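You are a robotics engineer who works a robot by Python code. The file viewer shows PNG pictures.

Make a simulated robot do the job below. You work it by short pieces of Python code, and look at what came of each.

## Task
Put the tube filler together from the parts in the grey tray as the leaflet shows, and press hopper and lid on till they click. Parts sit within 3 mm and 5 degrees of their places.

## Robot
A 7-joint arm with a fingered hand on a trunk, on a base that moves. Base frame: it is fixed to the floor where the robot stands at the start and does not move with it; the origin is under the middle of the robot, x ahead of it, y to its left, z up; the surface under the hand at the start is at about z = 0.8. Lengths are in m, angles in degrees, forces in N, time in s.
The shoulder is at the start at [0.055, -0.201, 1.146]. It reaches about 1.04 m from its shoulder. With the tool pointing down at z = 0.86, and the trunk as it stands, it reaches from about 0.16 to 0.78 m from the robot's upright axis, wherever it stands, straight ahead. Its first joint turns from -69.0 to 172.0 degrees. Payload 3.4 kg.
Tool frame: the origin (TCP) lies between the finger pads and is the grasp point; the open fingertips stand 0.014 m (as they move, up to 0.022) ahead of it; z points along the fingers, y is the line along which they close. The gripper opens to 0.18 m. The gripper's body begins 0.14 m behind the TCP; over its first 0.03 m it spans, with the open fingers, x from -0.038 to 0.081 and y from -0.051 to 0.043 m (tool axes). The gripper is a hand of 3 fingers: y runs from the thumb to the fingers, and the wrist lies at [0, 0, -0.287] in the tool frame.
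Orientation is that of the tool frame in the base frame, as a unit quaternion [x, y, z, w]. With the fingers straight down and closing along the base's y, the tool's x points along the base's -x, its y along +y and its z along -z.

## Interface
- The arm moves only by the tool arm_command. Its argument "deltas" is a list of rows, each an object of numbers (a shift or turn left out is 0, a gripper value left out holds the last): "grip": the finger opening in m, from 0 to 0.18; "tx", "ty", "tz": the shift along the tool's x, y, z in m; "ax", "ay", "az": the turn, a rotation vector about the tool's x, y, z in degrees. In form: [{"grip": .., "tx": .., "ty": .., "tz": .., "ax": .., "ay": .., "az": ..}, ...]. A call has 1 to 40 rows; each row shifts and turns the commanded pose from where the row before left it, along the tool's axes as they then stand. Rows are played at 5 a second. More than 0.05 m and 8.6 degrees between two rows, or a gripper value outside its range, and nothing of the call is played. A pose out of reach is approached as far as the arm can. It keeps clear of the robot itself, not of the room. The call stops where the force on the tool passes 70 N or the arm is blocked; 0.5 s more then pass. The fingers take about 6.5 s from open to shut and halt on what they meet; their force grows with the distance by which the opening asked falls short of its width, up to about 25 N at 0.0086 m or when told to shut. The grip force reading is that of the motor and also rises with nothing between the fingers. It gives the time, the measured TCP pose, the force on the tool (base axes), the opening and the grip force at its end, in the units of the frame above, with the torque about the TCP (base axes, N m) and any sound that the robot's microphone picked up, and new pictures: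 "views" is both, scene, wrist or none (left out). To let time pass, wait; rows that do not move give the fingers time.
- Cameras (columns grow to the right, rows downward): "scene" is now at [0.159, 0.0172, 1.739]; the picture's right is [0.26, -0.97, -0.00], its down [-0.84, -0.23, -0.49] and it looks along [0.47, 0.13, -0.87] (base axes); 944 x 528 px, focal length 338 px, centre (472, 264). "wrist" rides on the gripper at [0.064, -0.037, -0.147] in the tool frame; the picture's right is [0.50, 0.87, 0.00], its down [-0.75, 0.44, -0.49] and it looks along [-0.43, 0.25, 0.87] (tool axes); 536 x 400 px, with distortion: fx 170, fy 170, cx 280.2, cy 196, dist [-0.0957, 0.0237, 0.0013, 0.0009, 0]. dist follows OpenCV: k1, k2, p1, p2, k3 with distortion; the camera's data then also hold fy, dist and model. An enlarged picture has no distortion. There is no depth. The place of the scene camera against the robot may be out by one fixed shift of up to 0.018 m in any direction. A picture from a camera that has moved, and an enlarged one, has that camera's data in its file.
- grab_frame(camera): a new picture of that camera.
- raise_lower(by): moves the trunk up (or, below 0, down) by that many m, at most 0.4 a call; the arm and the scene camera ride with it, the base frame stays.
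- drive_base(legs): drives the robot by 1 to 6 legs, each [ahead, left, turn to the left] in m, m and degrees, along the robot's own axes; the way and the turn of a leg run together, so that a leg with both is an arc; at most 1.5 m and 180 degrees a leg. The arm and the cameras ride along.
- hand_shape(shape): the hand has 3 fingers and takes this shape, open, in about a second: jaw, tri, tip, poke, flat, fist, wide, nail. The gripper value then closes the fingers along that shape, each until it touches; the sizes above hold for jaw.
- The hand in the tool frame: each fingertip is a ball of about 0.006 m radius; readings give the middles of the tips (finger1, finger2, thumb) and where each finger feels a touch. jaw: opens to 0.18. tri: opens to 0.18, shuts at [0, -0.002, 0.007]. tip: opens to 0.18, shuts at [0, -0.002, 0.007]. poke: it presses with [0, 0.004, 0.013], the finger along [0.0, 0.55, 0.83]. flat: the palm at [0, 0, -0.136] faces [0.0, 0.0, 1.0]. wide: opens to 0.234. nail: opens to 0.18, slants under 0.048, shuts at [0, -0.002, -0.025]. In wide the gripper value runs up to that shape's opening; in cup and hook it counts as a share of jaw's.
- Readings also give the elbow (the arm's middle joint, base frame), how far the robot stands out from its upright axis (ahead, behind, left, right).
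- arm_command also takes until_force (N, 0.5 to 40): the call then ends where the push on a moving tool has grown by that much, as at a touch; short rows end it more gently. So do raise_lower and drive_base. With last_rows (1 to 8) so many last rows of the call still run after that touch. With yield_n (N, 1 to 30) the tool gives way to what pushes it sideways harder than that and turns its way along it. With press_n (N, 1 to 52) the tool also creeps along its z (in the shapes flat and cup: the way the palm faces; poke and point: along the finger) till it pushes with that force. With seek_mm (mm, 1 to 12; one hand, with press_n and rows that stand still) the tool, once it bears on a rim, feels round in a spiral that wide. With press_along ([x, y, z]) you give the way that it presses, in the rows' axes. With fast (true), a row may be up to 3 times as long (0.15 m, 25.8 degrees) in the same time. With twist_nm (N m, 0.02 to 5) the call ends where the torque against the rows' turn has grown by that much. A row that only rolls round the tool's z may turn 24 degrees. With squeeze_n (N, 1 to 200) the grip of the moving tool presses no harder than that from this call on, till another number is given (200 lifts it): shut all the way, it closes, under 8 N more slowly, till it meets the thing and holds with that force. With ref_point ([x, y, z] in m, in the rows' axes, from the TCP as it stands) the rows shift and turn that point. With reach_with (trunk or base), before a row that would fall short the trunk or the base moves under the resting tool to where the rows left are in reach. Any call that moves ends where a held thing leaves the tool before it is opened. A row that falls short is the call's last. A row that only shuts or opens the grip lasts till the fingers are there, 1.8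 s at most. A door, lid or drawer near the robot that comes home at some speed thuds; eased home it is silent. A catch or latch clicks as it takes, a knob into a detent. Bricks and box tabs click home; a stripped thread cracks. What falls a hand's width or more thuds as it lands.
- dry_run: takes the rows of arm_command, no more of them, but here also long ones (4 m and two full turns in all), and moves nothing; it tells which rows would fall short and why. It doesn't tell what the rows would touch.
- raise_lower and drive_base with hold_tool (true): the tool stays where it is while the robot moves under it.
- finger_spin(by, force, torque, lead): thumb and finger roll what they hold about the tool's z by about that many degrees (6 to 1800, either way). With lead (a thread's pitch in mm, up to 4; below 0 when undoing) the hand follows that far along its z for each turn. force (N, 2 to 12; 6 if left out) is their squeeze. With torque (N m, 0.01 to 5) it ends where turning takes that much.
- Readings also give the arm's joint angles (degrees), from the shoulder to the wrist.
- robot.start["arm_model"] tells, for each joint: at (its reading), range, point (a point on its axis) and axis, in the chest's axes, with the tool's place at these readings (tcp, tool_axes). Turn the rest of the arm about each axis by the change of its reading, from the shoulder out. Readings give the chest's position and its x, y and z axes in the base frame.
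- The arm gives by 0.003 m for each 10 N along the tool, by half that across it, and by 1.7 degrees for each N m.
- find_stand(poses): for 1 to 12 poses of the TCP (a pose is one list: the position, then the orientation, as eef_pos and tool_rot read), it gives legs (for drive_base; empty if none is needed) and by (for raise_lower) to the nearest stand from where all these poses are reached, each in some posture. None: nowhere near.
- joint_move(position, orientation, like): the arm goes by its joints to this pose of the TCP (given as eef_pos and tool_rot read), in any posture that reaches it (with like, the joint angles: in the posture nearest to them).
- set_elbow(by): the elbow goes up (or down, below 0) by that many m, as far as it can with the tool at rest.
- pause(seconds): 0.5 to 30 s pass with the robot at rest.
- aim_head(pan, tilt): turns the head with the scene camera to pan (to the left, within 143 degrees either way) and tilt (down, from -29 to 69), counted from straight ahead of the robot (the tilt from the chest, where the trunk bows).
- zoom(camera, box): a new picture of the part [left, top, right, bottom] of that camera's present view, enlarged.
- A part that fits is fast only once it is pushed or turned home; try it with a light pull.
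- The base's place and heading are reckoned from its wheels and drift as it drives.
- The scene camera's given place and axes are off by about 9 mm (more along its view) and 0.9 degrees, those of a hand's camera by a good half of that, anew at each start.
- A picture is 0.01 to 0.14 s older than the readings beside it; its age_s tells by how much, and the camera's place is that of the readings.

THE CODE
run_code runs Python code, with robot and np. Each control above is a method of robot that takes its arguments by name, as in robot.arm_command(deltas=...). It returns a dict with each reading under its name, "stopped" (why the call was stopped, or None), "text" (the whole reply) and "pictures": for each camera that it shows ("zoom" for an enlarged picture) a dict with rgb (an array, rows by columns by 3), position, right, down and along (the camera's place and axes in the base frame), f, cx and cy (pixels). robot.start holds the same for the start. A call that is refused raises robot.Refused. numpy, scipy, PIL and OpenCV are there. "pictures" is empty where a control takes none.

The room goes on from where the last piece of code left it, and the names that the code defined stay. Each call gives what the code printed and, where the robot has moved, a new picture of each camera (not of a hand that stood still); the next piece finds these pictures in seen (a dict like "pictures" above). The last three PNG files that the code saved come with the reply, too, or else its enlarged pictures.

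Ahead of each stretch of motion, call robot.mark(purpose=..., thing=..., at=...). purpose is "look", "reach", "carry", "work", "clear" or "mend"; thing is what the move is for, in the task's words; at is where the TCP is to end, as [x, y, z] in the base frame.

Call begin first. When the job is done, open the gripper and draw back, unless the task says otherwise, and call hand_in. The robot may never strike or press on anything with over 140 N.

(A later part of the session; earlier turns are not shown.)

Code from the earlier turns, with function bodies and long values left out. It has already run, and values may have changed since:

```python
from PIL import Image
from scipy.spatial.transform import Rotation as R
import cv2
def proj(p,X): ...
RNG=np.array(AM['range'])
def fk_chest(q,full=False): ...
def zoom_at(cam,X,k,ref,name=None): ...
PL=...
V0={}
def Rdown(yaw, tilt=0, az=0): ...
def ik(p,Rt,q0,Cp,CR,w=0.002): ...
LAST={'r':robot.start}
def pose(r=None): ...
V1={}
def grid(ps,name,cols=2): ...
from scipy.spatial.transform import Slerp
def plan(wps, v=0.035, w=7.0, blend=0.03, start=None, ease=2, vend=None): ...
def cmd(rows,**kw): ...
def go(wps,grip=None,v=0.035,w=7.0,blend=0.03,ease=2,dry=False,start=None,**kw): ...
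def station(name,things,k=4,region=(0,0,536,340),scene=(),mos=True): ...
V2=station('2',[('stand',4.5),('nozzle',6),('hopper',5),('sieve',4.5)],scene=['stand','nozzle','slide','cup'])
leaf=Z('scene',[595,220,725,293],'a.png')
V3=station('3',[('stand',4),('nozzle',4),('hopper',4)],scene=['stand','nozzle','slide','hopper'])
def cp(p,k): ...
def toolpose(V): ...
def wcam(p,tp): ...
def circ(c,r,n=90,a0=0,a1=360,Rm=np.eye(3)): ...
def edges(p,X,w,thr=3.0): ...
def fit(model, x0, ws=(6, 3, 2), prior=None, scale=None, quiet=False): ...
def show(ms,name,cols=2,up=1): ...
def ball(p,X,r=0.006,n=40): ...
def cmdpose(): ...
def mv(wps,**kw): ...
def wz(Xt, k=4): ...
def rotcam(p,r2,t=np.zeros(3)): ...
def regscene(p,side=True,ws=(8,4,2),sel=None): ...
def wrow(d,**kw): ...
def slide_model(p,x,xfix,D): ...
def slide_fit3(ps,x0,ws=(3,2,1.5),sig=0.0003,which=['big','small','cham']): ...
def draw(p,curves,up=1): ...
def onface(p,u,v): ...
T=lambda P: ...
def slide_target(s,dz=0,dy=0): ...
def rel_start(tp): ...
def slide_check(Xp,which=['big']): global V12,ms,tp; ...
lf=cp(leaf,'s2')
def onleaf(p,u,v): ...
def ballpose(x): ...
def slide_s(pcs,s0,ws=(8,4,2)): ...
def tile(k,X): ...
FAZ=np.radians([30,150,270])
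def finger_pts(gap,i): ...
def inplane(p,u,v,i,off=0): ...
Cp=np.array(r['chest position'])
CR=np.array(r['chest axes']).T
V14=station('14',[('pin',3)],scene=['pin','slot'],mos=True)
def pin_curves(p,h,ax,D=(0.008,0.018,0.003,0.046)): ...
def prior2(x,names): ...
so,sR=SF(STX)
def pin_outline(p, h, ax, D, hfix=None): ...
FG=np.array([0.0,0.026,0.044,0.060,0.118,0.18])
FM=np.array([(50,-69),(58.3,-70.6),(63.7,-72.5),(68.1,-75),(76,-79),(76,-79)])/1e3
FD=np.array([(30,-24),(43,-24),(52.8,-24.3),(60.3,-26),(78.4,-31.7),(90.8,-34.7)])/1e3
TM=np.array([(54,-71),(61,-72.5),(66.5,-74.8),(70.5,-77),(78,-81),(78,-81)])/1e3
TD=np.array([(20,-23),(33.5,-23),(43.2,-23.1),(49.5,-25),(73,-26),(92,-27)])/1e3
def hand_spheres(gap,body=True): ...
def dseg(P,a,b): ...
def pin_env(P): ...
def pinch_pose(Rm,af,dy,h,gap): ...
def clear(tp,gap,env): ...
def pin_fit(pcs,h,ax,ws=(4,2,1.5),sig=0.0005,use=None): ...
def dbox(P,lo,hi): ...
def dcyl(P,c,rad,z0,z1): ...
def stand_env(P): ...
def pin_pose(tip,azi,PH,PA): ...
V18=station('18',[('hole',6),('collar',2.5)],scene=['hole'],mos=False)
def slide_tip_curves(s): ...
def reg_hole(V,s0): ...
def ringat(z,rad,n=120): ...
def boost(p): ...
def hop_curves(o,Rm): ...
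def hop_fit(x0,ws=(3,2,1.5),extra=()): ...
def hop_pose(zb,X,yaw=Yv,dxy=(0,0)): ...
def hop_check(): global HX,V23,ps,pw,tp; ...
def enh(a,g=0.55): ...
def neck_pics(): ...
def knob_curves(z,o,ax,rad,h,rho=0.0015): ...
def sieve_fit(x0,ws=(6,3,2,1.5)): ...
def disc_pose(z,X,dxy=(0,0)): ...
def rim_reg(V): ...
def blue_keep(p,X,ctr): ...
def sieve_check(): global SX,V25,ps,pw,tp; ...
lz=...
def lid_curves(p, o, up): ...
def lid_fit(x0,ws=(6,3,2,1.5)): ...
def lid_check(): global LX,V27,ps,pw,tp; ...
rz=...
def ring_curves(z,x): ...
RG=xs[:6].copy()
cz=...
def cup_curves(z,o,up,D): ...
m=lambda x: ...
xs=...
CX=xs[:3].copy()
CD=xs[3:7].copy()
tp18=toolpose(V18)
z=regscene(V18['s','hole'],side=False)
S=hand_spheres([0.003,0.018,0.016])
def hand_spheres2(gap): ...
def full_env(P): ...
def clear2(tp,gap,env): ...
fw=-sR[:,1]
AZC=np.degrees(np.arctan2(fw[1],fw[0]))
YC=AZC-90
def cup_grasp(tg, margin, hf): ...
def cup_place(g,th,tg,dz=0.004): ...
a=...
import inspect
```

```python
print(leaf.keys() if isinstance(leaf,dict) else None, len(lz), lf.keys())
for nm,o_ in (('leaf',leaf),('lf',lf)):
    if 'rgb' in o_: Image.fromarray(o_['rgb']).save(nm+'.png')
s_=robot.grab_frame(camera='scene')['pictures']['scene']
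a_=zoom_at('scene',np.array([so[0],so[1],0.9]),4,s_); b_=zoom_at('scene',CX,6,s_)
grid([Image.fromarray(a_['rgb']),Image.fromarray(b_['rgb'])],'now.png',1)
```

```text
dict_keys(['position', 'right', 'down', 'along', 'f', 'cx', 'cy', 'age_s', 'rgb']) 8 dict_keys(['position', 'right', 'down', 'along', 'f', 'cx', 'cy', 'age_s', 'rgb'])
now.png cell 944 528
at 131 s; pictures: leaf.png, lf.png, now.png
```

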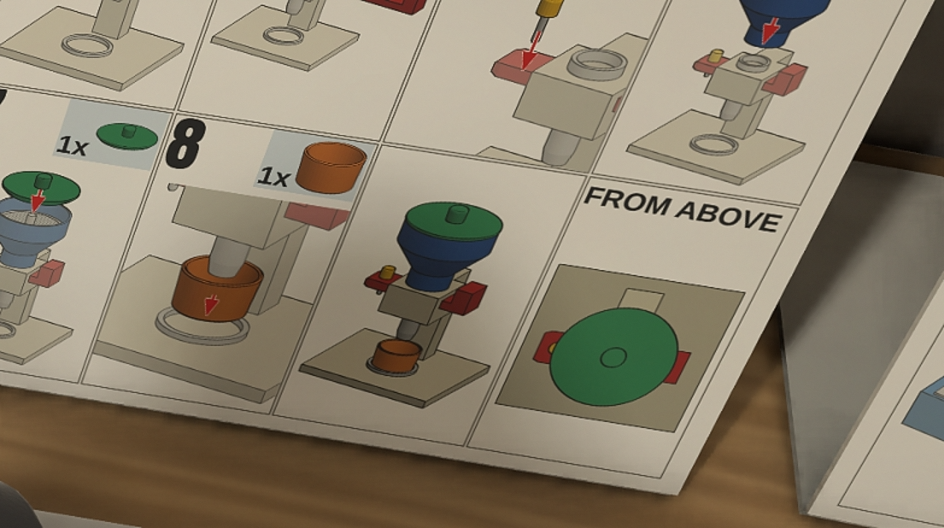

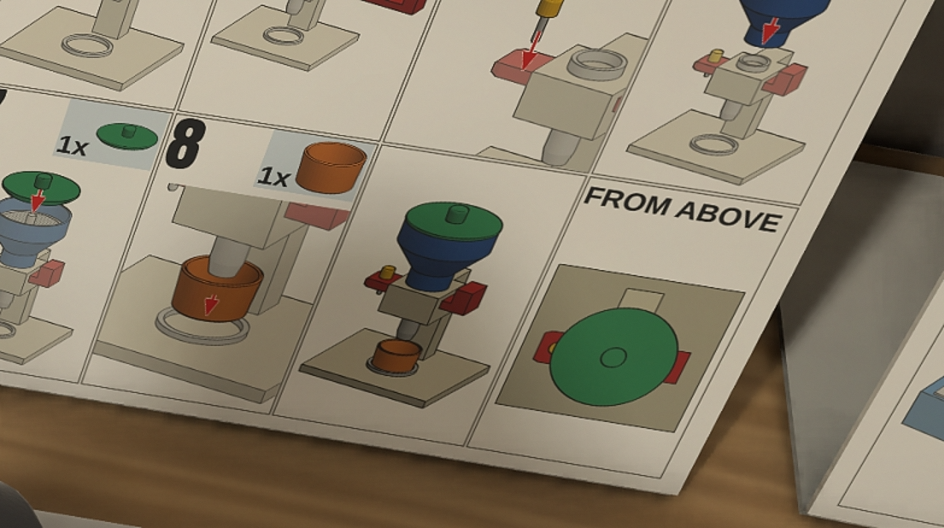

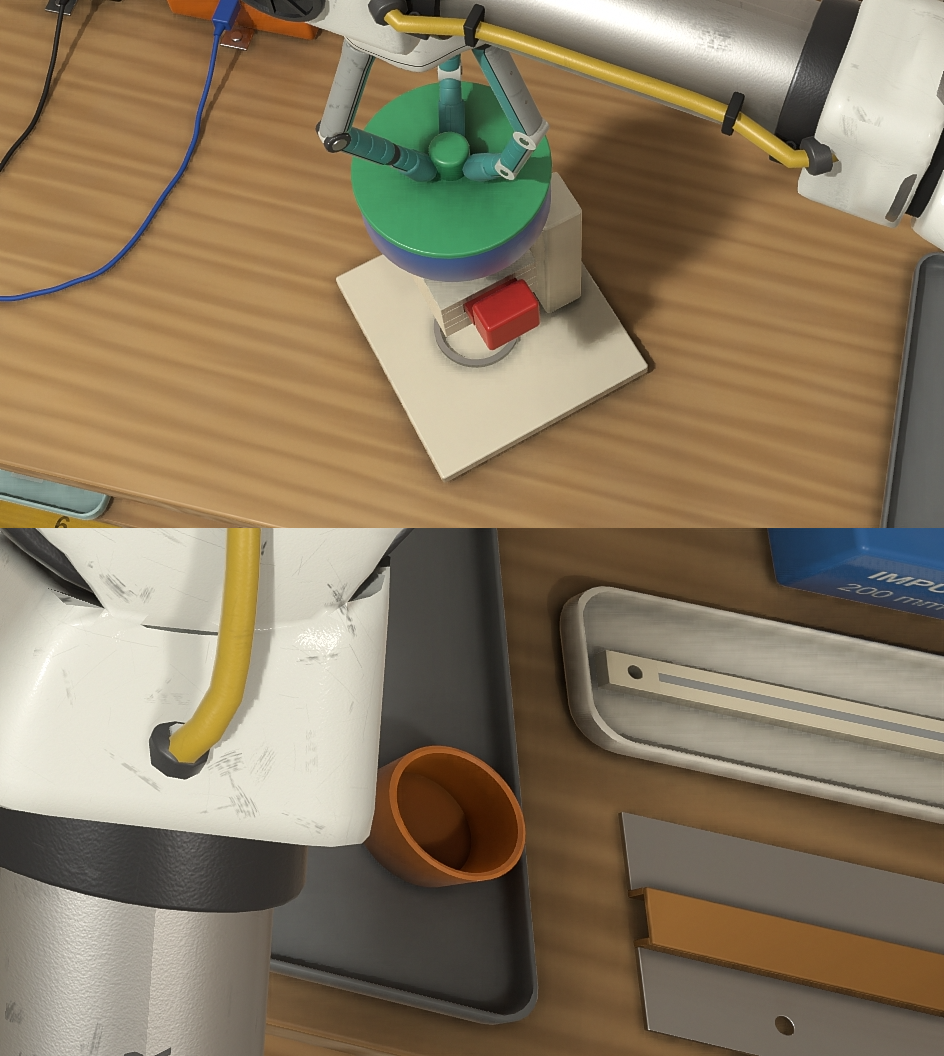

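```python
print(FG,'\n',FM,'\n',FD,'\n',TM,'\n',TD,np.degrees(FAZ))
def cupwall(P,foot):
    Q=P-foot; RZ=np.c_[np.hypot(Q[:,0],Q[:,1]),Q[:,2],0*Q[:,0]]
    return dseg(RZ,[0.0245,0.0015,0],[0.0265,0.033,0])-0.0017
def rim_pose(foot,phi,beta,depth):
    er_=np.array([np.cos(np.radians(phi)),np.sin(np.radians(phi)),0]); ez=np.array([0,0,1.]); et=np.cross(ez,er_)
    ta=np.radians(3.0); y=er_*np.cos(ta)-ez*np.sin(ta); u=np.cross(y,et); u*=np.sign(u[2])
    z=-(u*np.cos(np.radians(beta))+et*np.sin(np.radians(beta))); Rm=np.stack([np.cross(y,z),y,z],1)
    wall=foot+er_*(0.0265-depth*0.06)+ez*(0.0345-depth)
    return wall-Rm@[0,-0.002,0.007],Rm
FOOT=np.array([so[0],so[1],0.8132])
for sgn in (1,-1):
  for dphi in (0,15,30,45):
    for beta in (35,40,45,50,55):
        phi=135-sgn*dphi; depth=0.003+0.0075*np.sin(np.radians(beta))
        tp_=rim_pose(FOOT,phi,sgn*beta,depth); c_=clear2(tp_,0.006,full_env)
        S=hand_spheres2(0.006); P=tp_[0]+S[:,:3]@tp_[1].T; dd=cupwall(P,FOOT)-S[:,3]; far=np.linalg.norm(S[:,:3]-[0,0,0.007],axis=1)>0.022
        print(phi,sgn*beta,{k:v for k,v in c_.items() if v[0]<12},'cup',round(dd[far].min()*1e3,1),int(S[far][dd[far].argmin(),4]))
```

```text
[0.    0.026 0.044 0.06  0.118 0.18 ] 
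 [[ 0.05   -0.069 ]
 [ 0.0583 -0.0706]
 [ 0.0637 -0.0725]
 [ 0.0681 -0.075 ]
 [ 0.076  -0.079 ]
 [ 0.076  -0.079 ]] 
 [[ 0.03   -0.024 ]
 [ 0.043  -0.024 ]
 [ 0.0528 -0.0243]
 [ 0.0603 -0.026 ]
 [ 0.0784 -0.0317]
 [ 0.0908 -0.0347]] 
 [[ 0.054  -0.071 ]
 [ 0.061  -0.0725]
 [ 0.0665 -0.0748]
 [ 0.0705 -0.077 ]
 [ 0.078  -0.081 ]
 [ 0.078  -0.081 ]] 
 [[ 0.02   -0.023 ]
 [ 0.0335 -0.023 ]
 [ 0.0432 -0.0231]
 [ 0.0495 -0.025 ]
 [ 0.073  -0.026 ]
 [ 0.092  -0.027 ]] [ 30. 150. 270.]
135 35 {'head': (1.1, 2), 'slide': (-10.6, 2), 'noz': (-1.2, 2), 'ring': (10.5, 0)} cup 5.3 2
135 40 {'head': (8.1, 2), 'slide': (-2.9, 2), 'noz': (1.0, 2), 'ring': (9.1, 0)} cup 4.0 2
135 45 {'head': (10.7, 1), 'slide': (7.0, 3), 'noz': (3.5, 2), 'ring': (7.7, 0)} cup 2.8 2
135 50 {'head': (11.1, 1), 'noz': (6.1, 2), 'plate': (10.6, 0), 'ring': (6.2, 0)} cup 1.6 2
135 55 {'head': (11.4, 1), 'noz': (8.7, 2), 'plate': (9.2, 0), 'ring': (4.8, 0)} cup -0.1 2
120 35 {'head': (4.6, 2), 'slide': (-10.6, 2), 'noz': (-1.2, 2), 'ring': (10.5, 0)} cup 5.3 2
120 40 {'head': (10.5, 1), 'slide': (-2.5, 2), 'noz': (1.0, 2), 'ring': (9.1, 0)} cup 4.0 2
120 45 {'slide': (4.8, 3), 'noz': (3.5, 2), 'ring': (7.7, 0)} cup 2.8 2
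120 50 {'noz': (6.1, 2), 'plate': (10.6, 0), 'ring': (6.2, 0)} cup 1.6 2
120 55 {'noz': (8.7, 2), 'plate': (9.2, 0), 'ring': (4.8, 0)} cup -0.1 2
105 35 {'head': (4.1, 1), 'slide': (-5.9, 2), 'noz': (-1.2, 2), 'ring': (10.5, 0)} cup 5.3 2
105 40 {'head': (7.2, 1), 'slide': (-0.4, 2), 'noz': (1.0, 2), 'ring': (9.1, 0)} cup 4.0 2
105 45 {'head': (10.3, 1), 'slide': (8.1, 2), 'noz': (3.5, 2), 'ring': (7.7, 0)} cup 2.8 2
105 50 {'noz': (6.1, 2), 'plate': (10.6, 0), 'ring': (6.2, 0)} cup 1.6 2
105 55 {'noz': (8.7, 2), 'plate': (9.2, 0), 'ring': (4.8, 0)} cup -0.1 2
90 35 {'head': (-2.9, 1), 'slide': (4.9, 2), 'noz': (-1.2, 2), 'ring': (10.5, 0)} cup 5.3 2
90 40 {'head': (0.8, 1), 'noz': (1.0, 2), 'ring': (9.1, 0)} cup 4.0 2
90 45 {'head': (5.1, 1), 'noz': (3.5, 2), 'ring': (7.7, 0)} cup 2.8 2
90 50 {'head': (9.5, 1), 'noz': (6.1, 2), 'plate': (10.6, 0), 'ring': (6.2, 0)} cup 1.6 2
90 55 {'noz': (8.7, 2), 'plate': (9.2, 0), 'ring': (4.8, 0)} cup -0.1 2
135 -35 {'head': (1.2, 2), 'slide': (-13.5, 2), 'hopper': (-35.0, 4), 'pin': (-3.8, 2), 'noz': (-1.2, 2), 'ring': (10.5, 1)} cup 5.3 2
135 -40 {'head': (8.1, 2), 'slide': (-5.0, 2), 'hopper': (-20.1, 4), 'pin': (0.4, 2), 'noz': (1.0, 2), 'ring': (9.1, 1)} cup 4.0 2
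135 -45 {'head': (10.7, 0), 'slide': (4.4, 2), 'hopper': (-4.7, 4), 'pin': (5.6, 2), 'noz': (3.5, 2), 'ring': (7.7, 1)} cup 2.8 2
135 -50 {'head': (11.2, 0), 'hopper': (10.9, 4), 'noz': (6.1, 2), 'plate': (10.6, 1), 'ring': (6.2, 1)} cup 1.6 2
135 -55 {'head': (11.5, 0), 'noz': (8.7, 2), 'plate': (9.2, 1), 'ring': (4.8, 1)} cup -0.1 2
150 -35 {'head': (4.6, 2), 'slide': (-13.8, 2), 'hopper': (-35.0, 4), 'pin': (-12.5, 2), 'noz': (-1.2, 2), 'ring': (10.5, 1)} cup 5.3 2
150 -40 {'head': (10.5, 0), 'slide': (-5.6, 2), 'hopper': (-20.1, 4), 'pin': (-6.0, 2), 'noz': (1.0, 2), 'ring': (9.1, 1)} cup 4.0 2
150 -45 {'slide': (3.8, 2), 'hopper': (-4.7, 4), 'pin': (1.4, 2), 'noz': (3.5, 2), 'ring': (7.7, 1)} cup 2.8 2
150 -50 {'hopper': (10.9, 4), 'pin': (10.0, 2), 'noz': (6.1, 2), 'plate': (10.6, 1), 'ring': (6.2, 1)} cup 1.6 2
150 -55 {'noz': (8.7, 2), 'plate': (9.2, 1), 'ring': (4.8, 1)} cup -0.1 2
165 -35 {'head': (4.0, 0), 'slide': (-5.6, 2), 'hopper': (-35.0, 4), 'pin': (-5.2, 2), 'noz': (-1.2, 2), 'ring': (10.5, 1)} cup 5.3 2
165 -40 {'head': (7.1, 0), 'slide': (-0.3, 2), 'hopper': (-20.1, 4), 'pin': (-0.6, 2), 'noz': (1.0, 2), 'ring': (9.1, 1)} cup 4.0 2
165 -45 {'head': (10.3, 0), 'slide': (7.1, 2), 'hopper': (-4.7, 4), 'pin': (6.8, 2), 'noz': (3.5, 2), 'ring': (7.7, 1)} cup 2.8 2
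165 -50 {'hopper': (10.9, 4), 'noz': (6.1, 2), 'plate': (10.6, 1), 'ring': (6.2, 1)} cup 1.6 2
165 -55 {'noz': (8.7, 2), 'plate': (9.2, 1), 'ring': (4.8, 1)} cup -0.1 2
180 -35 {'head': (-3.0, 0), 'slide': (5.0, 2), 'hopper': (-35.0, 4), 'pin': (5.1, 2), 'noz': (-1.2, 2), 'ring': (10.5, 1)} cup 5.3 2
180 -40 {'head': (0.7, 0), 'hopper': (-20.1, 4), 'pin': (10.1, 2), 'noz': (1.0, 2), 'ring': (9.1, 1)} cup 4.0 2
180 -45 {'head': (5.0, 0), 'hopper': (-4.7, 4), 'noz': (3.5, 2), 'ring': (7.7, 1)} cup 2.8 2
180 -50 {'head': (9.4, 0), 'hopper': (10.9, 4), 'noz': (6.1, 2), 'plate': (10.6, 1), 'ring': (6.2, 1)} cup 1.6 2
180 -55 {'noz': (8.7, 2), 'plate': (9.2, 1), 'ring': (4.8, 1)} cup -0.1 2
at 131 s; pictures: none, as the robot has not moved
```

```python
r_=LAST['r']; print([k for k in r_ if 'chest' in k]); print(Cp,CR); print(RNG)
Cp=np.array(r_['chest position']); CR=np.array(r_['chest axes']).T
qn=np.array(r_['joint angles']); a,b=fk_chest(qn); print(Cp+CR@a)
CF=CX-[0,0,0.0345]
for nm,foot,phis in (('place',FOOT,(105,120,135,150)),('pick',CF,(90,105,120,135,150,165,180))):
    for phi in phis:
        tp_=rim_pose(foot,phi,51,0.009); best=[]
        for q0 in ([100,-3,-92,120,120,-60,0],[100,20,-70,130,90,-60,-50],[60,-3,-92,120,160,-90,0]):
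            q,e=ik(tp_[0],tp_[1],np.array(q0,float),Cp,CR); best.append((q.round(0).tolist(),round(e,2)))
        print(nm,phi,'wrist',(tp_[0]-0.287*tp_[1][:,2]).round(3),*best)
```

```text
['chest position', 'chest axes']
[0.0412 0.2105 1.1462] [[ 0.9923 -0.0008  0.1237]
 [ 0.0011  1.     -0.002 ]
 [-0.1237  0.0021  0.9923]]
[[ -66.  170.]
 [ -23.  147.]
 [-147.  147.]
 [   2.  144.]
 [-164.  164.]
 [-115.  115.]
 [-172.  172.]]
[0.5241 0.4038 1.0783]
place 105 wrist [0.295 0.38  1.023] ([106.0, -7.0, -124.0, 122.0, 35.0, -86.0, 39.0], np.float64(0.0)) ([80.0, 1.0, -107.0, 119.0, 18.0, -101.0, 13.0], np.float64(0.0)) ([96.0, -3.0, -118.0, 121.0, 29.0, -93.0, 29.0], np.float64(0.0))
place 120 wrist [0.308 0.321 1.023] ([98.0, 6.0, -121.0, 127.0, 19.0, -80.0, 21.0], np.float64(0.0)) ([73.0, 11.0, -103.0, 125.0, 10.0, -90.0, -4.0], np.float64(0.0)) ([87.0, 9.0, -113.0, 126.0, 16.0, -85.0, 9.0], np.float64(0.0))
place 135 wrist [0.337 0.268 1.023] ([88.0, 19.0, -114.0, 129.0, 12.0, -67.0, -2.0], np.float64(0.0)) ([67.0, 20.0, -96.0, 129.0, 11.0, -75.0, -24.0], np.float64(0.0)) ([74.0, 20.0, -102.0, 129.0, 12.0, -73.0, -17.0], np.float64(0.0))
place 150 wrist [0.378 0.223 1.023] ([81.0, 28.0, -106.0, 129.0, 18.0, -52.0, -27.0], np.float64(0.0)) ([65.0, 27.0, -89.0, 130.0, 22.0, -60.0, -44.0], np.float64(0.0)) ([65.0, 28.0, -89.0, 130.0, 22.0, -60.0, -43.0], np.float64(0.0))
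pick 90 wrist [ 0.245 -0.243  1.013] ([102.0, 117.0, -131.0, 138.0, 11.0, -31.0, -29.0], np.float64(0.0)) ([109.0, 119.0, -135.0, 139.0, 15.0, -34.0, -36.0], np.float64(0.0)) ([102.0, 117.0, -131.0, 138.0, 11.0, -31.0, -29.0], np.float64(0.0))
pick 105 wrist [ 0.243 -0.304  1.013] ([93.0, 118.0, -119.0, 135.0, 44.0, -17.0, -66.0], np.float64(0.0)) ([97.0, 119.0, -120.0, 135.0, 48.0, -19.0, -70.0], np.float64(0.0)) ([96.0, 119.0, -120.0, 135.0, 47.0, -19.0, -69.0], np.float64(0.0))
pick 120 wrist [ 0.257 -0.363  1.013] ([101.0, 118.0, -111.0, 128.0, 103.0, -30.0, -127.0], np.float64(0.0)) ([98.0, 117.0, -109.0, 128.0, 105.0, -29.0, -127.0], np.float64(0.0)) ([87.0, 116.0, -101.0, 127.0, 111.0, -24.0, -131.0], np.float64(0.0))
pick 135 wrist [ 0.285 -0.416  1.013] ([114.0, 115.0, -115.0, 115.0, 121.0, -50.0, -152.0], np.float64(0.0)) ([111.0, 114.0, -113.0, 115.0, 123.0, -48.0, -153.0], np.float64(0.0)) ([95.0, 111.0, -103.0, 114.0, 131.0, -43.0, -158.0], np.float64(0.0))
pick 150 wrist [ 0.327 -0.46   1.013] ([115.0, 106.0, -116.0, 101.0, 133.0, -64.0, -170.0], np.float64(0.0)) ([109.0, 105.0, -111.0, 101.0, 136.0, -62.0, -172.0], np.float64(0.0)) ([108.0, 105.0, -111.0, 101.0, 136.0, -62.0, -172.0], np.float64(0.0))
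pick 165 wrist [ 0.378 -0.492  1.013] ([167.0, 113.0, -147.0, 91.0, 119.0, -92.0, -172.0], np.float64(0.24)) ([167.0, 113.0, -147.0, 91.0, 119.0, -92.0, -172.0], np.float64(0.24)) ([167.0, 113.0, -147.0, 91.0, 119.0, -92.0, -172.0], np.float64(0.24))
pick 180 wrist [ 0.436 -0.509  1.013] ([170.0, 113.0, -147.0, 94.0, 117.0, -100.0, -172.0], np.float64(5.39)) ([170.0, 113.0, -147.0, 94.0, 117.0, -100.0, -172.0], np.float64(5.39)) ([170.0, 113.0, -147.0, 94.0, 117.0, -100.0, -172.0], np.float64(5.39))
at 131 s; pictures: none, as the robot has not moved
```

```python
def ikpath(wps,start,q,show_=3,**kw):
    ps=plan(wps,start=start,**kw); out=[]
    for i,(p,Rm) in enumerate(ps):
        q,e=ik(p,Rm,q,Cp,CR); out.append(q)
        if i%show_==0 or i==len(ps)-1: print(i,p.round(3),'wrist',(p-0.287*Rm[:,2]).round(2),q.round(0),round(e,2))
    return q,ps
c=cmdpose()
for phi in (-15,0,15):
    print('phi',phi)
    g_=rim_pose(CF,phi,51,0.009)
    wps=[(c[0]+[0,0,0.045],c[1]),(c[0]+[0.0,-0.12,0.045],Slerp([0,1],R.from_matrix([c[1],g_[1]]))(0.15).as_matrix()),(g_[0]+[0,0,0.045],g_[1])]
    q,ps=ikpath(wps,c,qn,5)
    go(wps,start=c,dry=True)
print([ (k,np.round(v,3)) for k,v in PL.items()])
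```

```text
phi -15
0 [0.526 0.401 1.089] wrist [0.52 0.4  1.38] [128.  -3. -92.  80. 121. -93. 128.] 0.0
5 [0.525 0.278 1.118] wrist [0.54 0.31 1.4 ] [ 130.    9.  -92.   86.  125. -103.  119.] 0.0
10 [0.519 0.122 1.053] wrist [0.56 0.21 1.32] [ 126.   23.  -99.  101.  121. -108.  109.] 0.0
15 [ 0.512 -0.034  0.986] wrist [0.57 0.11 1.23] [ 122.   36. -109.  110.  110. -113.   96.] 0.0
20 [ 0.506 -0.19   0.918] wrist [ 0.57 -0.    1.12] [ 118.   48. -121.  114.   90. -114.   79.] 0.0
24 [ 0.502 -0.283  0.878] wrist [ 0.57 -0.07  1.06] [ 115.   53. -130.  112.   77. -111.   69.] 0.0
25 every row is in reach
fingertips at the last pose, as now bent (base frame): [[0.508, -0.282, 0.864], [0.505, -0.297, 0.883], [0.485, -0.283, 0.875]]
phi 0
0 [0.526 0.401 1.088] wrist [0.52 0.4  1.38] [128.  -3. -92.  80. 121. -93. 128.] 0.0
5 [0.525 0.279 1.119] wrist [0.54 0.32 1.4 ] [ 130.    8.  -92.   87.  124. -103.  118.] 0.0
10 [0.519 0.125 1.053] wrist [0.55 0.22 1.32] [ 127.   23.  -99.  103.  119. -108.  106.] 0.0
15 [ 0.512 -0.029  0.986] wrist [0.54 0.12 1.23] [ 123.   37. -109.  116.  106. -111.   92.] 0.0
20 [ 0.506 -0.183  0.918] wrist [0.53 0.02 1.12] [ 120.   50. -123.  123.   83. -112.   74.] 0.0
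24 [ 0.502 -0.275  0.878] wrist [ 0.51 -0.05  1.06] [ 118.   57. -134.  123.   65. -109.   63.] 0.0
25 every row is in reach
fingertips at the last pose, as now bent (base frame): [[0.508, -0.274, 0.864], [0.509, -0.289, 0.883], [0.485, -0.28, 0.875]]
phi 15
0 [0.526 0.401 1.089] wrist [0.52 0.4  1.38] [128.  -3. -92.  80. 121. -93. 128.] 0.0
5 [0.525 0.273 1.117] wrist [0.53 0.32 1.4 ] [ 130.    9.  -92.   88.  123. -103.  116.] 0.0
10 [0.518 0.114 1.048] wrist [0.53 0.22 1.31] [ 127.   24.  -99.  108.  116. -107.  102.] 0.0
15 [ 0.51  -0.046  0.977] wrist [0.51 0.12 1.21] [ 124.   40. -111.  124.   98. -110.   85.] 0.0
20 [ 0.502 -0.205  0.906] wrist [0.47 0.   1.1 ] [ 121.   56. -130.  133.   67. -109.   64.] 0.0
23 [ 0.499 -0.268  0.878] wrist [ 0.45 -0.05  1.06] [ 120.   63. -139.  133.   51. -106.   55.] 0.0
24 every row is in reach
fingertips at the last pose, as now bent (base frame): [[0.504, -0.265, 0.864], [0.509, -0.279, 0.882], [0.485, -0.277, 0.875]]
[('stand', array([0.533, 0.407, 0.87 ])), ('nozzle', array([0.466, 0.191, 0.864])), ('slide', array([ 0.429, -0.078,  0.863])), ('cup', array([ 0.47, -0.3 ,  0.81])), ('pin', array([ 0.637, -0.347,  0.836])), ('lid', array([ 0.6  , -0.243,  0.812])), ('sieve', array([ 0.615, -0.032,  0.806])), ('hopper', array([0.634, 0.16 , 0.899])), ('collar', array([0.525, 0.403, 0.966])), ('slot', array([0.489, 0.368, 0.94 ])), ('hole', array([0.565, 0.443, 0.959])), ('hop', array([0.525, 0.403, 1.006])), ('rim', array([0.525, 0.402, 1.056]))]
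at 131 s; pictures: scene, wrist
```

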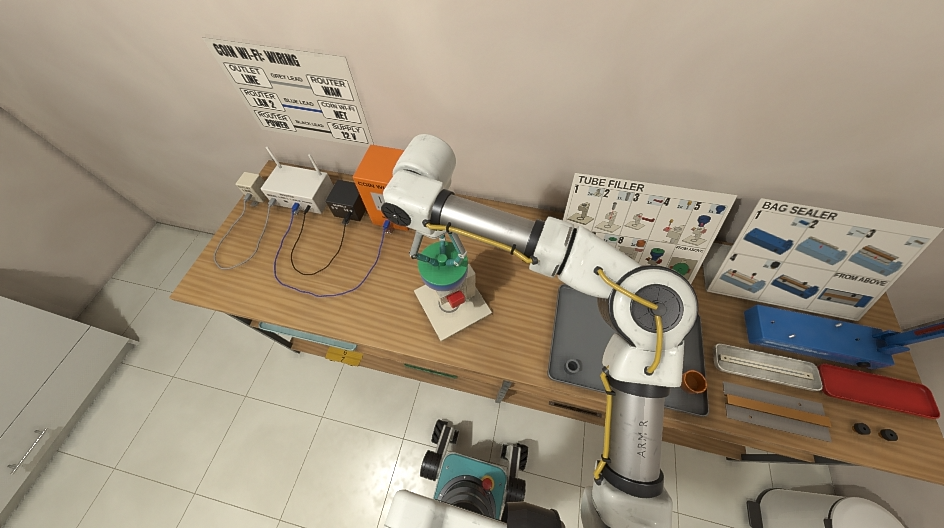

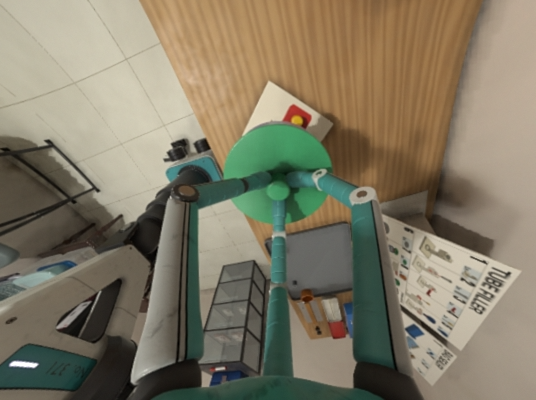

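```python
def env3(P):
    e=full_env(P); Q=(P-so)@sR; RZ=np.c_[np.hypot(Q[:,0],Q[:,1]),P[:,2],0*Q[:,0]]
    prof=[(0,0.8665),(0.0085,0.8665),(0.012,0.885),(0.012,0.912)]
    d=np.min([dseg(RZ,[*a,0],[*b,0]) for a,b in zip(prof,prof[1:])],0); ins=(P[:,2]>0.8665)&(P[:,2]<0.912)&(RZ[:,0]<np.interp(P[:,2],[0.8665,0.885],[.0085,.012]))
    e['noz']=np.where(ins,-d,d); return e
def pathclear(ps,gap,env,cupfoot=None):
    out={}
    for i,tp_ in enumerate(ps):
        for k,v in clear2(tp_,gap,env).items():
            if k not in out or v[0]<out[k][0]: out[k]=(*v,i)
    return {k:v for k,v in out.items() if v[0]<25}
BETA=51; DEP=0.009; PH0=10; PH1=120
RP=lambda f,phi,beta=None,dep=None: rim_pose(np.array(f,float),phi,beta or BETA,dep or DEP)
dirv=lambda a:np.array([np.cos(np.radians(a)),np.sin(np.radians(a)),0])
for az in (165,180,195,210,225):
    ps=[RP(FOOT+dirv(az)*s+[0,0,0.008],PH1) for s in np.linspace(0.1,0,21)]
    print(az,pathclear(ps,0.006,env3))
g_=RP(CF,PH0)
q,e=ik(g_[0],g_[1],np.array([119.,60,-137,130,55,-107,58]),Cp,CR)
wps=[RP(CF+[0,0,0.055],PH0),RP([0.55,-0.12,0.865],35),RP([0.54,0.10,0.865],55),RP([0.42,0.30,0.845],78),RP(FOOT+dirv(190)*0.12+[0,0,0.016],105),RP(FOOT+dirv(190)*0.07+[0,0,0.010],PH1)]
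q,ps=ikpath(wps,g_,q,2)
print(pathclear(plan(wps,start=g_,v=0.01,w=2),0.006,env3))
```

```text
165 {'head': (11.8, 1, 20), 'slide': (14.2, 2, 20), 'noz': (4.2, 2, 20), 'plate': (18.1, 0, 0), 'ring': (13.4, 0, 20)}
180 {'head': (11.8, 1, 20), 'slide': (14.2, 2, 20), 'noz': (4.2, 2, 20), 'plate': (18.1, 0, 0), 'ring': (13.4, 0, 20)}
195 {'head': (11.8, 1, 20), 'slide': (14.2, 2, 20), 'noz': (4.2, 2, 20), 'plate': (18.1, 0, 0), 'ring': (13.4, 0, 20)}
210 {'head': (11.8, 1, 20), 'slide': (14.2, 2, 20), 'noz': (4.2, 2, 20), 'plate': (18.1, 0, 0), 'ring': (13.4, 0, 20)}
225 {'head': (11.8, 1, 14), 'slide': (14.2, 2, 20), 'noz': (4.2, 2, 20), 'plate': (18.1, 0, 0), 'ring': (13.4, 0, 20)}
0 [ 0.5   -0.271  0.844] wrist [ 0.47 -0.05  1.02] [ 115.   59. -138.  128.   54. -105.   60.] 0.0
2 [ 0.506 -0.257  0.887] wrist [ 0.47 -0.04  1.07] [ 120.   60. -136.  131.   57. -108.   57.] 0.0
4 [ 0.531 -0.196  0.891] wrist [0.46 0.02 1.07] [ 119.   53. -134.  133.   56. -107.   57.] 0.0
6 [ 0.556 -0.133  0.893] wrist [0.45 0.06 1.07] [ 117.   46. -132.  134.   55. -105.   56.] 0.0
8 [ 0.567 -0.067  0.895] wrist [0.44 0.11 1.08] [ 116.   39. -130.  135.   55. -105.   57.] 0.0
10 [0.562 0.    0.895] wrist [0.41 0.17 1.08] [ 114.   31. -126.  136.   57. -106.   60.] 0.0
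12 [0.556 0.068 0.895] wrist [0.39 0.22 1.08] [ 113.   23. -123.  135.   59. -107.   61.] 0.0
14 [0.545 0.134 0.894] wrist [0.37 0.27 1.07] [ 111.   16. -120.  134.   60. -108.   62.] 0.0
16 [0.51  0.191 0.888] wrist [0.32 0.3  1.07] [ 110.    8. -118.  136.   61. -110.   65.] 0.0
18 [0.473 0.248 0.883] wrist [0.27 0.34 1.06] [ 108.   -0. -116.  136.   62. -112.   67.] 0.0
20 [0.436 0.305 0.877] wrist [0.22 0.37 1.06] [ 107.   -9. -114.  135.   62. -114.   67.] 0.0
22 [0.413 0.352 0.87 ] wrist [0.19 0.38 1.05] [ 107.  -13. -116.  135.   57. -110.   63.] 0.0
24 [0.4   0.392 0.862] wrist [0.18 0.36 1.04] [ 109.  -15. -120.  136.   47. -103.   56.] 0.0
26 [0.418 0.41  0.856] wrist [0.21 0.33 1.04] [ 112.  -10. -126.  137.   32.  -90.   48.] 0.0
28 [0.437 0.412 0.853] wrist [0.24 0.31 1.03] [ 114.   -5. -131.  137.   24.  -81.   43.] 0.0
{'plate': (3.4, 0, 0)}
at 131 s; pictures: none, as the robot has not moved
```

```python
c=cmdpose()
robot.mark(purpose='clear',thing='lid',at=(c[0]+[0,0,0.04]).round(3).tolist())
cmd([dict(grip=0.032),wrow([0,0,0.008]),wrow([0,0,0.016]),wrow([0,-0.004,0.016])])
if LAST['r']['stopped'] is None:
    g_=RP(CF,PH0); c=cmdpose()
    robot.mark(purpose='reach',thing='cup',at=g_[0].round(3).tolist())
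    wps=[(c[0]+[0.0,-0.12,0.0],Slerp([0,1],R.from_matrix([c[1],g_[1]]))(0.12).as_matrix()),(g_[0]+[0,0.06,0.065],Slerp([0,1],R.from_matrix([c[1],g_[1]]))(0.93).as_matrix()),(g_[0]+[0,0,0.042],g_[1])]
    print(pathclear(plan(wps,start=c,v=0.01,w=2),0.032,env3))
    go(wps,start=c,dry=True)
    go(wps,start=c)
    PL['cup']=CX-[0,0,0.015]
    V28=station('28',[('cup',3)],scene=['cup','hop'],mos=False)
    grid([Image.fromarray(V28['w','cup']['rgb']),Image.fromarray(V28['s','cup']['rgb']),Image.fromarray(V28['s','hop']['rgb'])],'v28.png',2)
```

```text
stopped: None | t 133.0 pos [0.5252, 0.3972, 1.1166] q [0.924, 0.383, 0.001, 0.006] F [0.4, 0.0, 0.7] M [0.0, 0.01, 0.02] gap 0.0328 ff 0.0
  tips [[0.0189, 0.0106, 0.0071], [-0.0195, 0.0114, 0.0066], [0.0003, -0.0229, 0.0068]] j [129.8, -3.1, -90.0, 77.0, 122.0, -95.8, 126.8]
  > joints allow a turn about the tool's z of: [70.0, -300.0]
{'hopper': (21.6, 2, 1)}
23 every row is in reach
fingertips at the last pose, as now bent (base frame): [[0.51, -0.263, 0.856], [0.515, -0.286, 0.885], [0.479, -0.28, 0.872]]
stopped: None | t 139.0 pos [0.5, -0.2706, 0.873] q [0.571, 0.699, -0.296, 0.313] F [0.3, 0.3, 0.0] M [-0.01, -0.02, 0.02] gap 0.0328 ff 0.0
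  tips [[0.0189, 0.0106, 0.0071], [-0.0195, 0.0114, 0.0066], [0.0003, -0.0229, 0.0068]] j [119.9, 59.6, -137.7, 130.0, 57.1, -107.5, 59.0]
  > joints allow a turn about the tool's z of: [120.0, -230.0]
  err mm [-0.2  0.1 -1.9] deg [ 0.    0.23 -0.03]
v28.png cell 944 528
at 139 s; pictures: scene, wrist, v28.png
```

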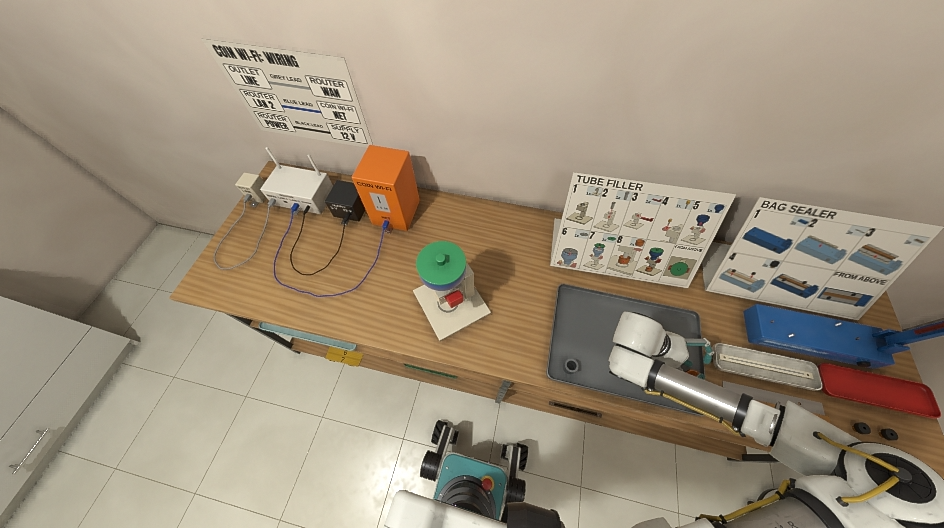

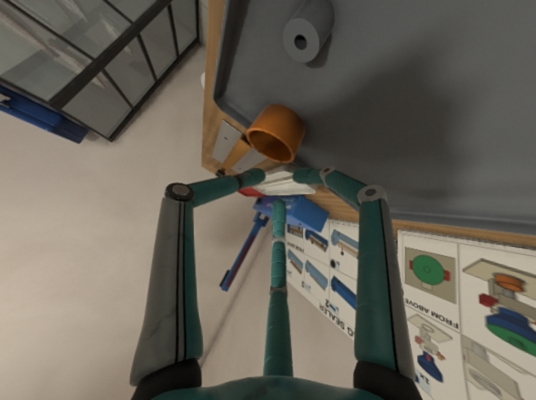

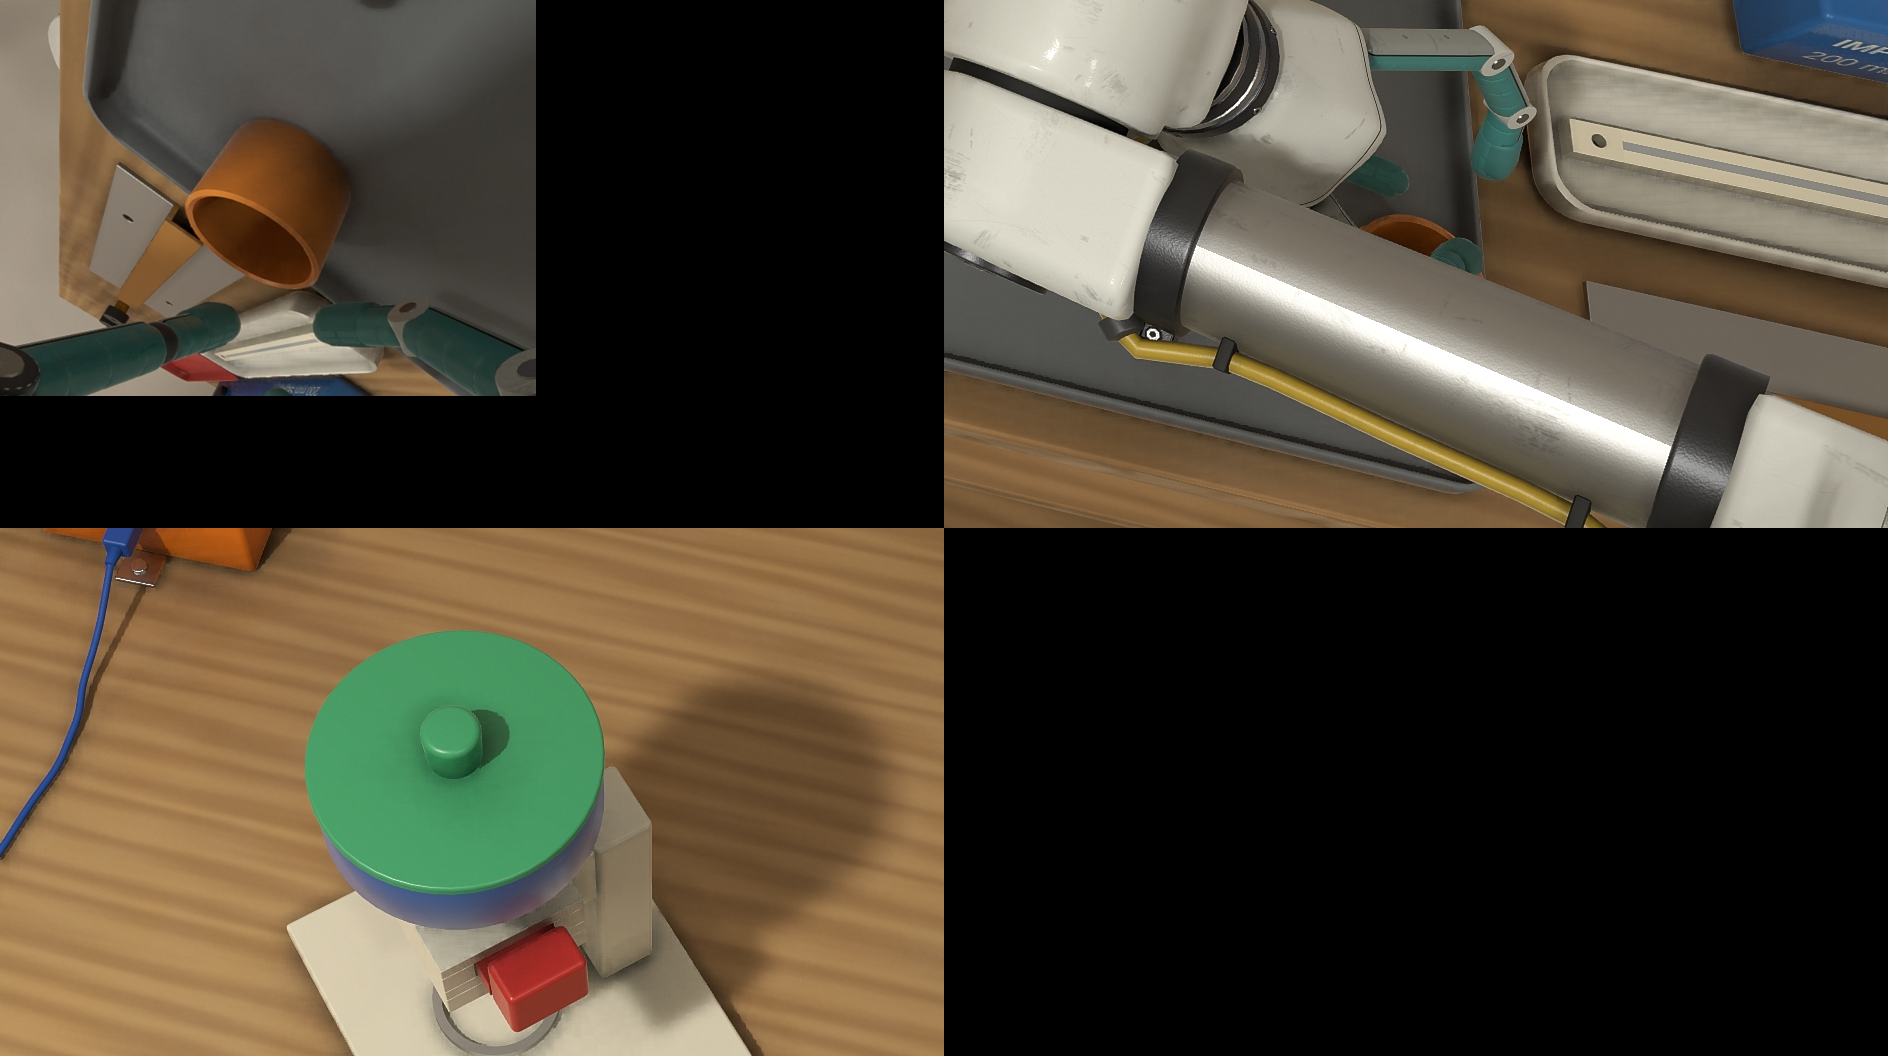

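```python
tp28=toolpose(V28); pw=wcam(zoom_at('wrist',CX-[0,0,0.012],5,V28['w']),tp28)
def cup_curves2(z,o,up,D):
    up=np.array(up,float); up/=np.linalg.norm(up); v=z['position']-o; v=v-up*(v@up); L=np.linalg.norm(v); v/=L; Rm=np.stack([v,np.cross(up,v),up],1)
    cs=[circ(o-up*0.0003,D[0],70,95,265,Rm),circ(o-up*0.0003,D[1],100,Rm=Rm),circ(o-up*D[3],D[2],50,-65,65,Rm)]
    a=np.arccos(D[0]/L)
    for s in (1,-1):
        e=Rm@[np.cos(a),s*np.sin(a),0]; cs.append(np.linspace(o-up*0.002+e*(D[0]),o-up*(D[3]-0.002)+e*(D[2]+0.0001),30))
    return cs
mc=lambda x:[(pw,c_) for c_ in cup_curves2(pw,x[:3],[0,0,1],CD)]
x=fit(mc,CX,ws=(14,8,4,2)); print(x,(x-CX)*1e3)
mc2=lambda x:[(pw,c_) for c_ in cup_curves2(pw,x[:3],[x[3],x[4],1],[CD[0],*x[5:8]])]
x2=fit(mc2,[*x,0,0,*CD[1:]],ws=(6,4,2),scale=[.001]*3+[.01]*2+[.001]*3); print(x2,(x2[:3]-CX)*1e3)
grid([draw(pw,[c_ for _,c_ in mc(CX)],2),draw(pw,[c_ for _,c_ in mc2(x2)],2)],'cup28.png',2)
```

```text
med px [0.8, 0.4, 0.2, 0.2, 0.2]
[ 0.4731 -0.2814  0.8367] [-0.3342 -0.5035 -0.9236]
   med px [0.5, 0.4, 0.2, 0.2, 0.0]
[ 0.4731 -0.2815  0.8367 -0.0014  0.0046  0.0249  0.0261  0.0335] [-0.3342 -0.5341 -0.9424]
cup28.png cell 1072 792
at 139 s; pictures: none, as the robot has not moved
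```

```python
CX=x[:3].copy(); CD=np.array([0.028,0.0249,0.0261,0.0336]); CF=CX-[0,0,0.0345]; DEP=0.0095
g_=RP(CF,PH0); off=tp28[0]-pose()[0]; print(off*1e3, (cmdpose()[0]-tp28[0])*1e3)
mv([(g_[0]+[0,0,0.0008],g_[1])],v=0.012,until_force=3)
V29=station('29',[('cup',4)],mos=False); tp29=toolpose(V29); pw=wcam(V29['w','cup'],tp29)
print('err',(tp29[0]-g_[0])*1e3)
tips=tp29[0]+np.array(LAST['r']['fingertips'])@tp29[1].T; d=tips-CX; print('tips r,z',np.c_[np.hypot(d[:,0],d[:,1]),d[:,2]]*1e3)
grid([draw(pw,cup_curves2(pw,CX,[0,0,1],CD),2)],'cup29.png',1)
```

```text
[-0.0467  0.3989 -0.3712] [ 0.8744 -0.856   2.4431]
  (cmd-meas [ 0.8 -0.5  2.1] 0.29 )
stopped: None | t 141.3 pos [0.4996, -0.2703, 0.8322] q [0.572, 0.698, -0.296, 0.313] F [0.4, 0.2, 0.3] M [0.0, 0.01, -0.01] gap 0.0328 ff 0.1
  tips [[0.0189, 0.0106, 0.0071], [-0.0195, 0.0114, 0.0066], [0.0003, -0.0229, 0.0068]] j [112.2, 59.0, -136.0, 127.6, 53.0, -106.1, 61.2]
  > joints allow a turn about the tool's z of: [120.0, -230.0]
  err mm [-0.3  0.9 -0.1] deg [ 0.01  0.16 -0.18]
err [-0.4234  0.6506  0.3057]
tips r,z [[ 39.4283 -24.6133]
 [ 41.3644   5.4413]
 [  4.8561  -8.1332]]
cup29.png cell 1072 792
at 141 s; pictures: scene, wrist, cup29.png
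```

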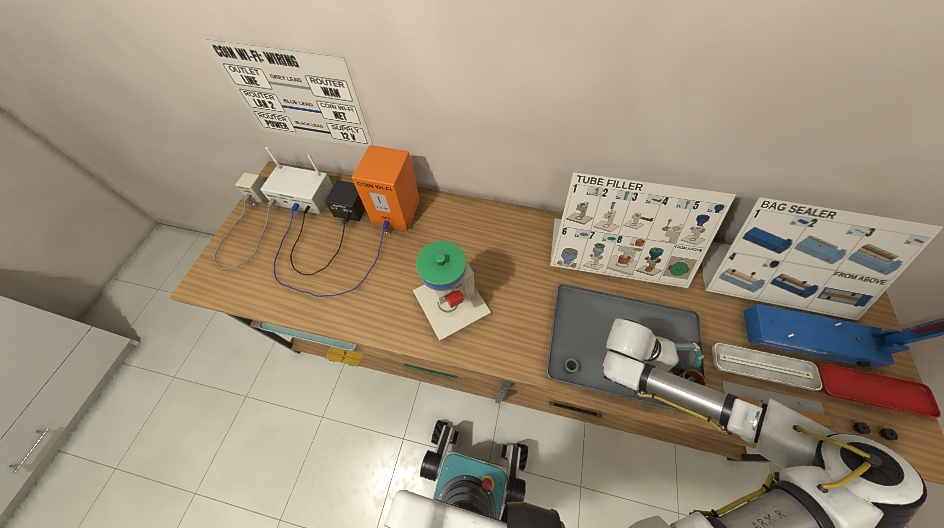

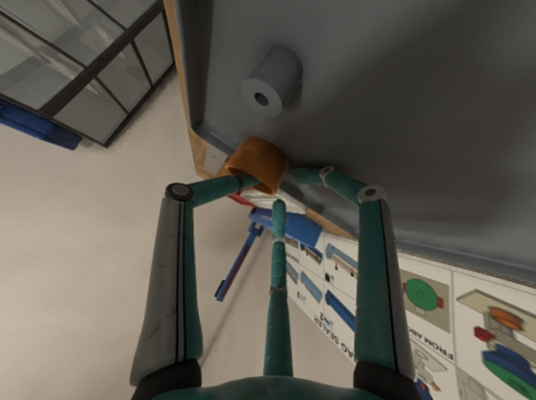

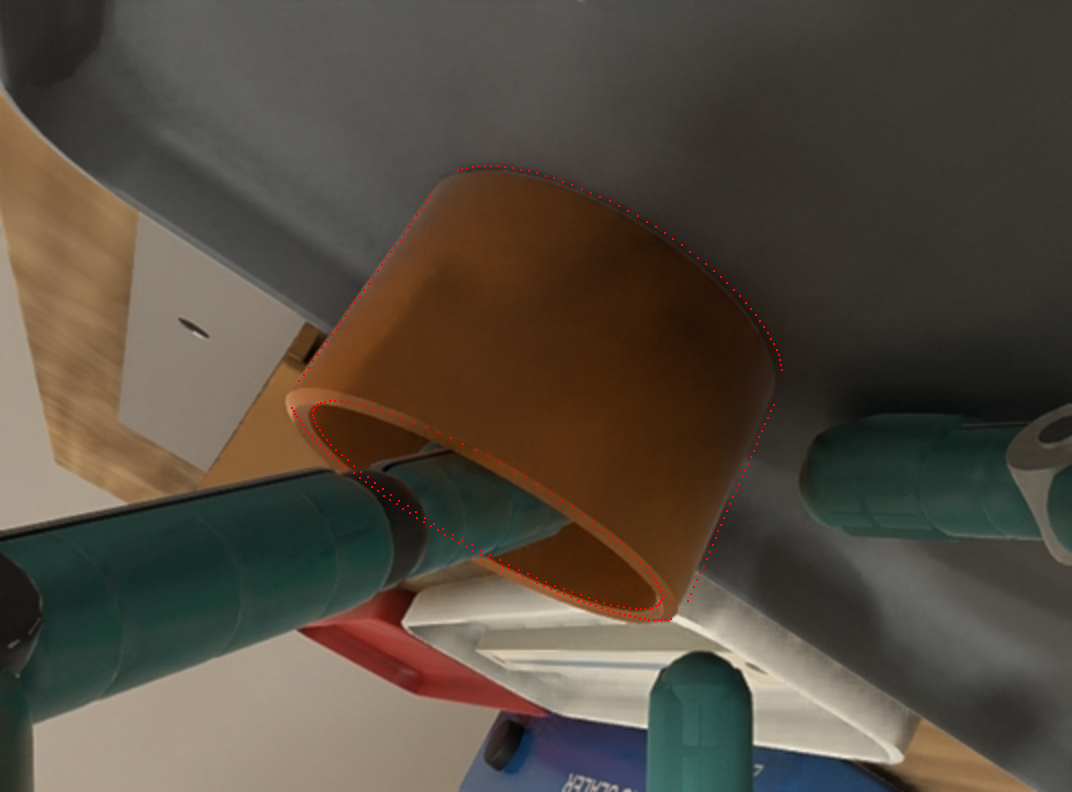

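```python
cmd([dict(grip=0.0),dict(grip=0.0)],squeeze_n=12)
def cup_in_tool(x0,ws=(10,6,3,2),name='cupt.png'):
    z=wz(np.array(x0[0])-np.array(x0[1])*0.015,5); u=np.array(x0[1]); a=np.cross(u,[0,1,0]); a/=np.linalg.norm(a); b=np.cross(u,a)
    hsv=cv2.cvtColor(z['rgb'],cv2.COLOR_RGB2HSV); fing=cv2.dilate(((hsv[...,0]>65)&(hsv[...,0]<105)&(hsv[...,1]>60)).astype(np.uint8),np.ones((21,21),np.uint8))
    cur=lambda x:cup_curves2(z,x[:3],u+a*x[3]+b*x[4],CD); x=np.r_[x0[0],0,0]
    for w_ in ws:
        keep=[]
        for c_ in cur(x):
            uv=np.clip(proj(z,c_).astype(int),0,[z['rgb'].shape[1]-1,z['rgb'].shape[0]-1]); keep.append(fing[uv[:,1],uv[:,0]]==0)
        def m(x):
            out=[]
            for c_,k in zip(cur(x),keep):
                idx=np.where(k)[0]
                out+=[(z,c_[s]) for s in np.split(idx,np.where(np.diff(idx)>1)[0]+1) if len(s)>4]
            return out
        x=fit(m,x,ws=(w_,),scale=[.001]*3+[.01]*2,quiet=w_!=ws[-1])
    up=u+a*x[3]+b*x[4]; up/=np.linalg.norm(up)
    grid([draw(z,[c_ for _,c_ in m(x)],2)],name,1)
    return x[:3],up
V30=station('30',[],mos=False); tp30=toolpose(V30)
CT=cup_in_tool((tp30[1].T@(CX-tp30[0]),tp30[1].T@[0,0,1]))
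print(CT,(tp30[0]+tp30[1]@CT[0]-CX)*1e3,np.degrees(tp30[1]@CT[1])[:2])
```

```text
stopped: None | t 143.3 pos [0.5006, -0.2702, 0.8309] q [0.572, 0.698, -0.296, 0.312] F [0.2, -0.2, -0.5] M [-0.02, -0.03, -0.03] gap 0.0051 ff 12.0
  tips [[0.0034, 0.0043, 0.006], [-0.0046, 0.0047, 0.006], [0.0005, -0.0059, 0.0063]] j [112.1, 59.0, -136.0, 127.5, 52.9, -106.0, 61.2]
  > mean force: [-0.11, 0.11, -0.18]
  > touch: [[0.0019, 0.002, 0.0072], [-0.0022, 0.0013, 0.0066], [0.0006, -0.0018, 0.0067]]
  > joints allow a turn about the tool's z of: [120.0, -230.0]
   med px [1.6, 3.7, 0.3, 0.4, 0.2, 0.6, 0.2, 1.6]
cupt.png cell 1072 792
(array([-0.007 , -0.027 ,  0.0005]), array([-0.7801, -0.0653, -0.6222])) [1.9995 1.6663 1.3265] [-0.4717 -0.5895]
at 143 s; pictures: scene, wrist, cupt.png
```

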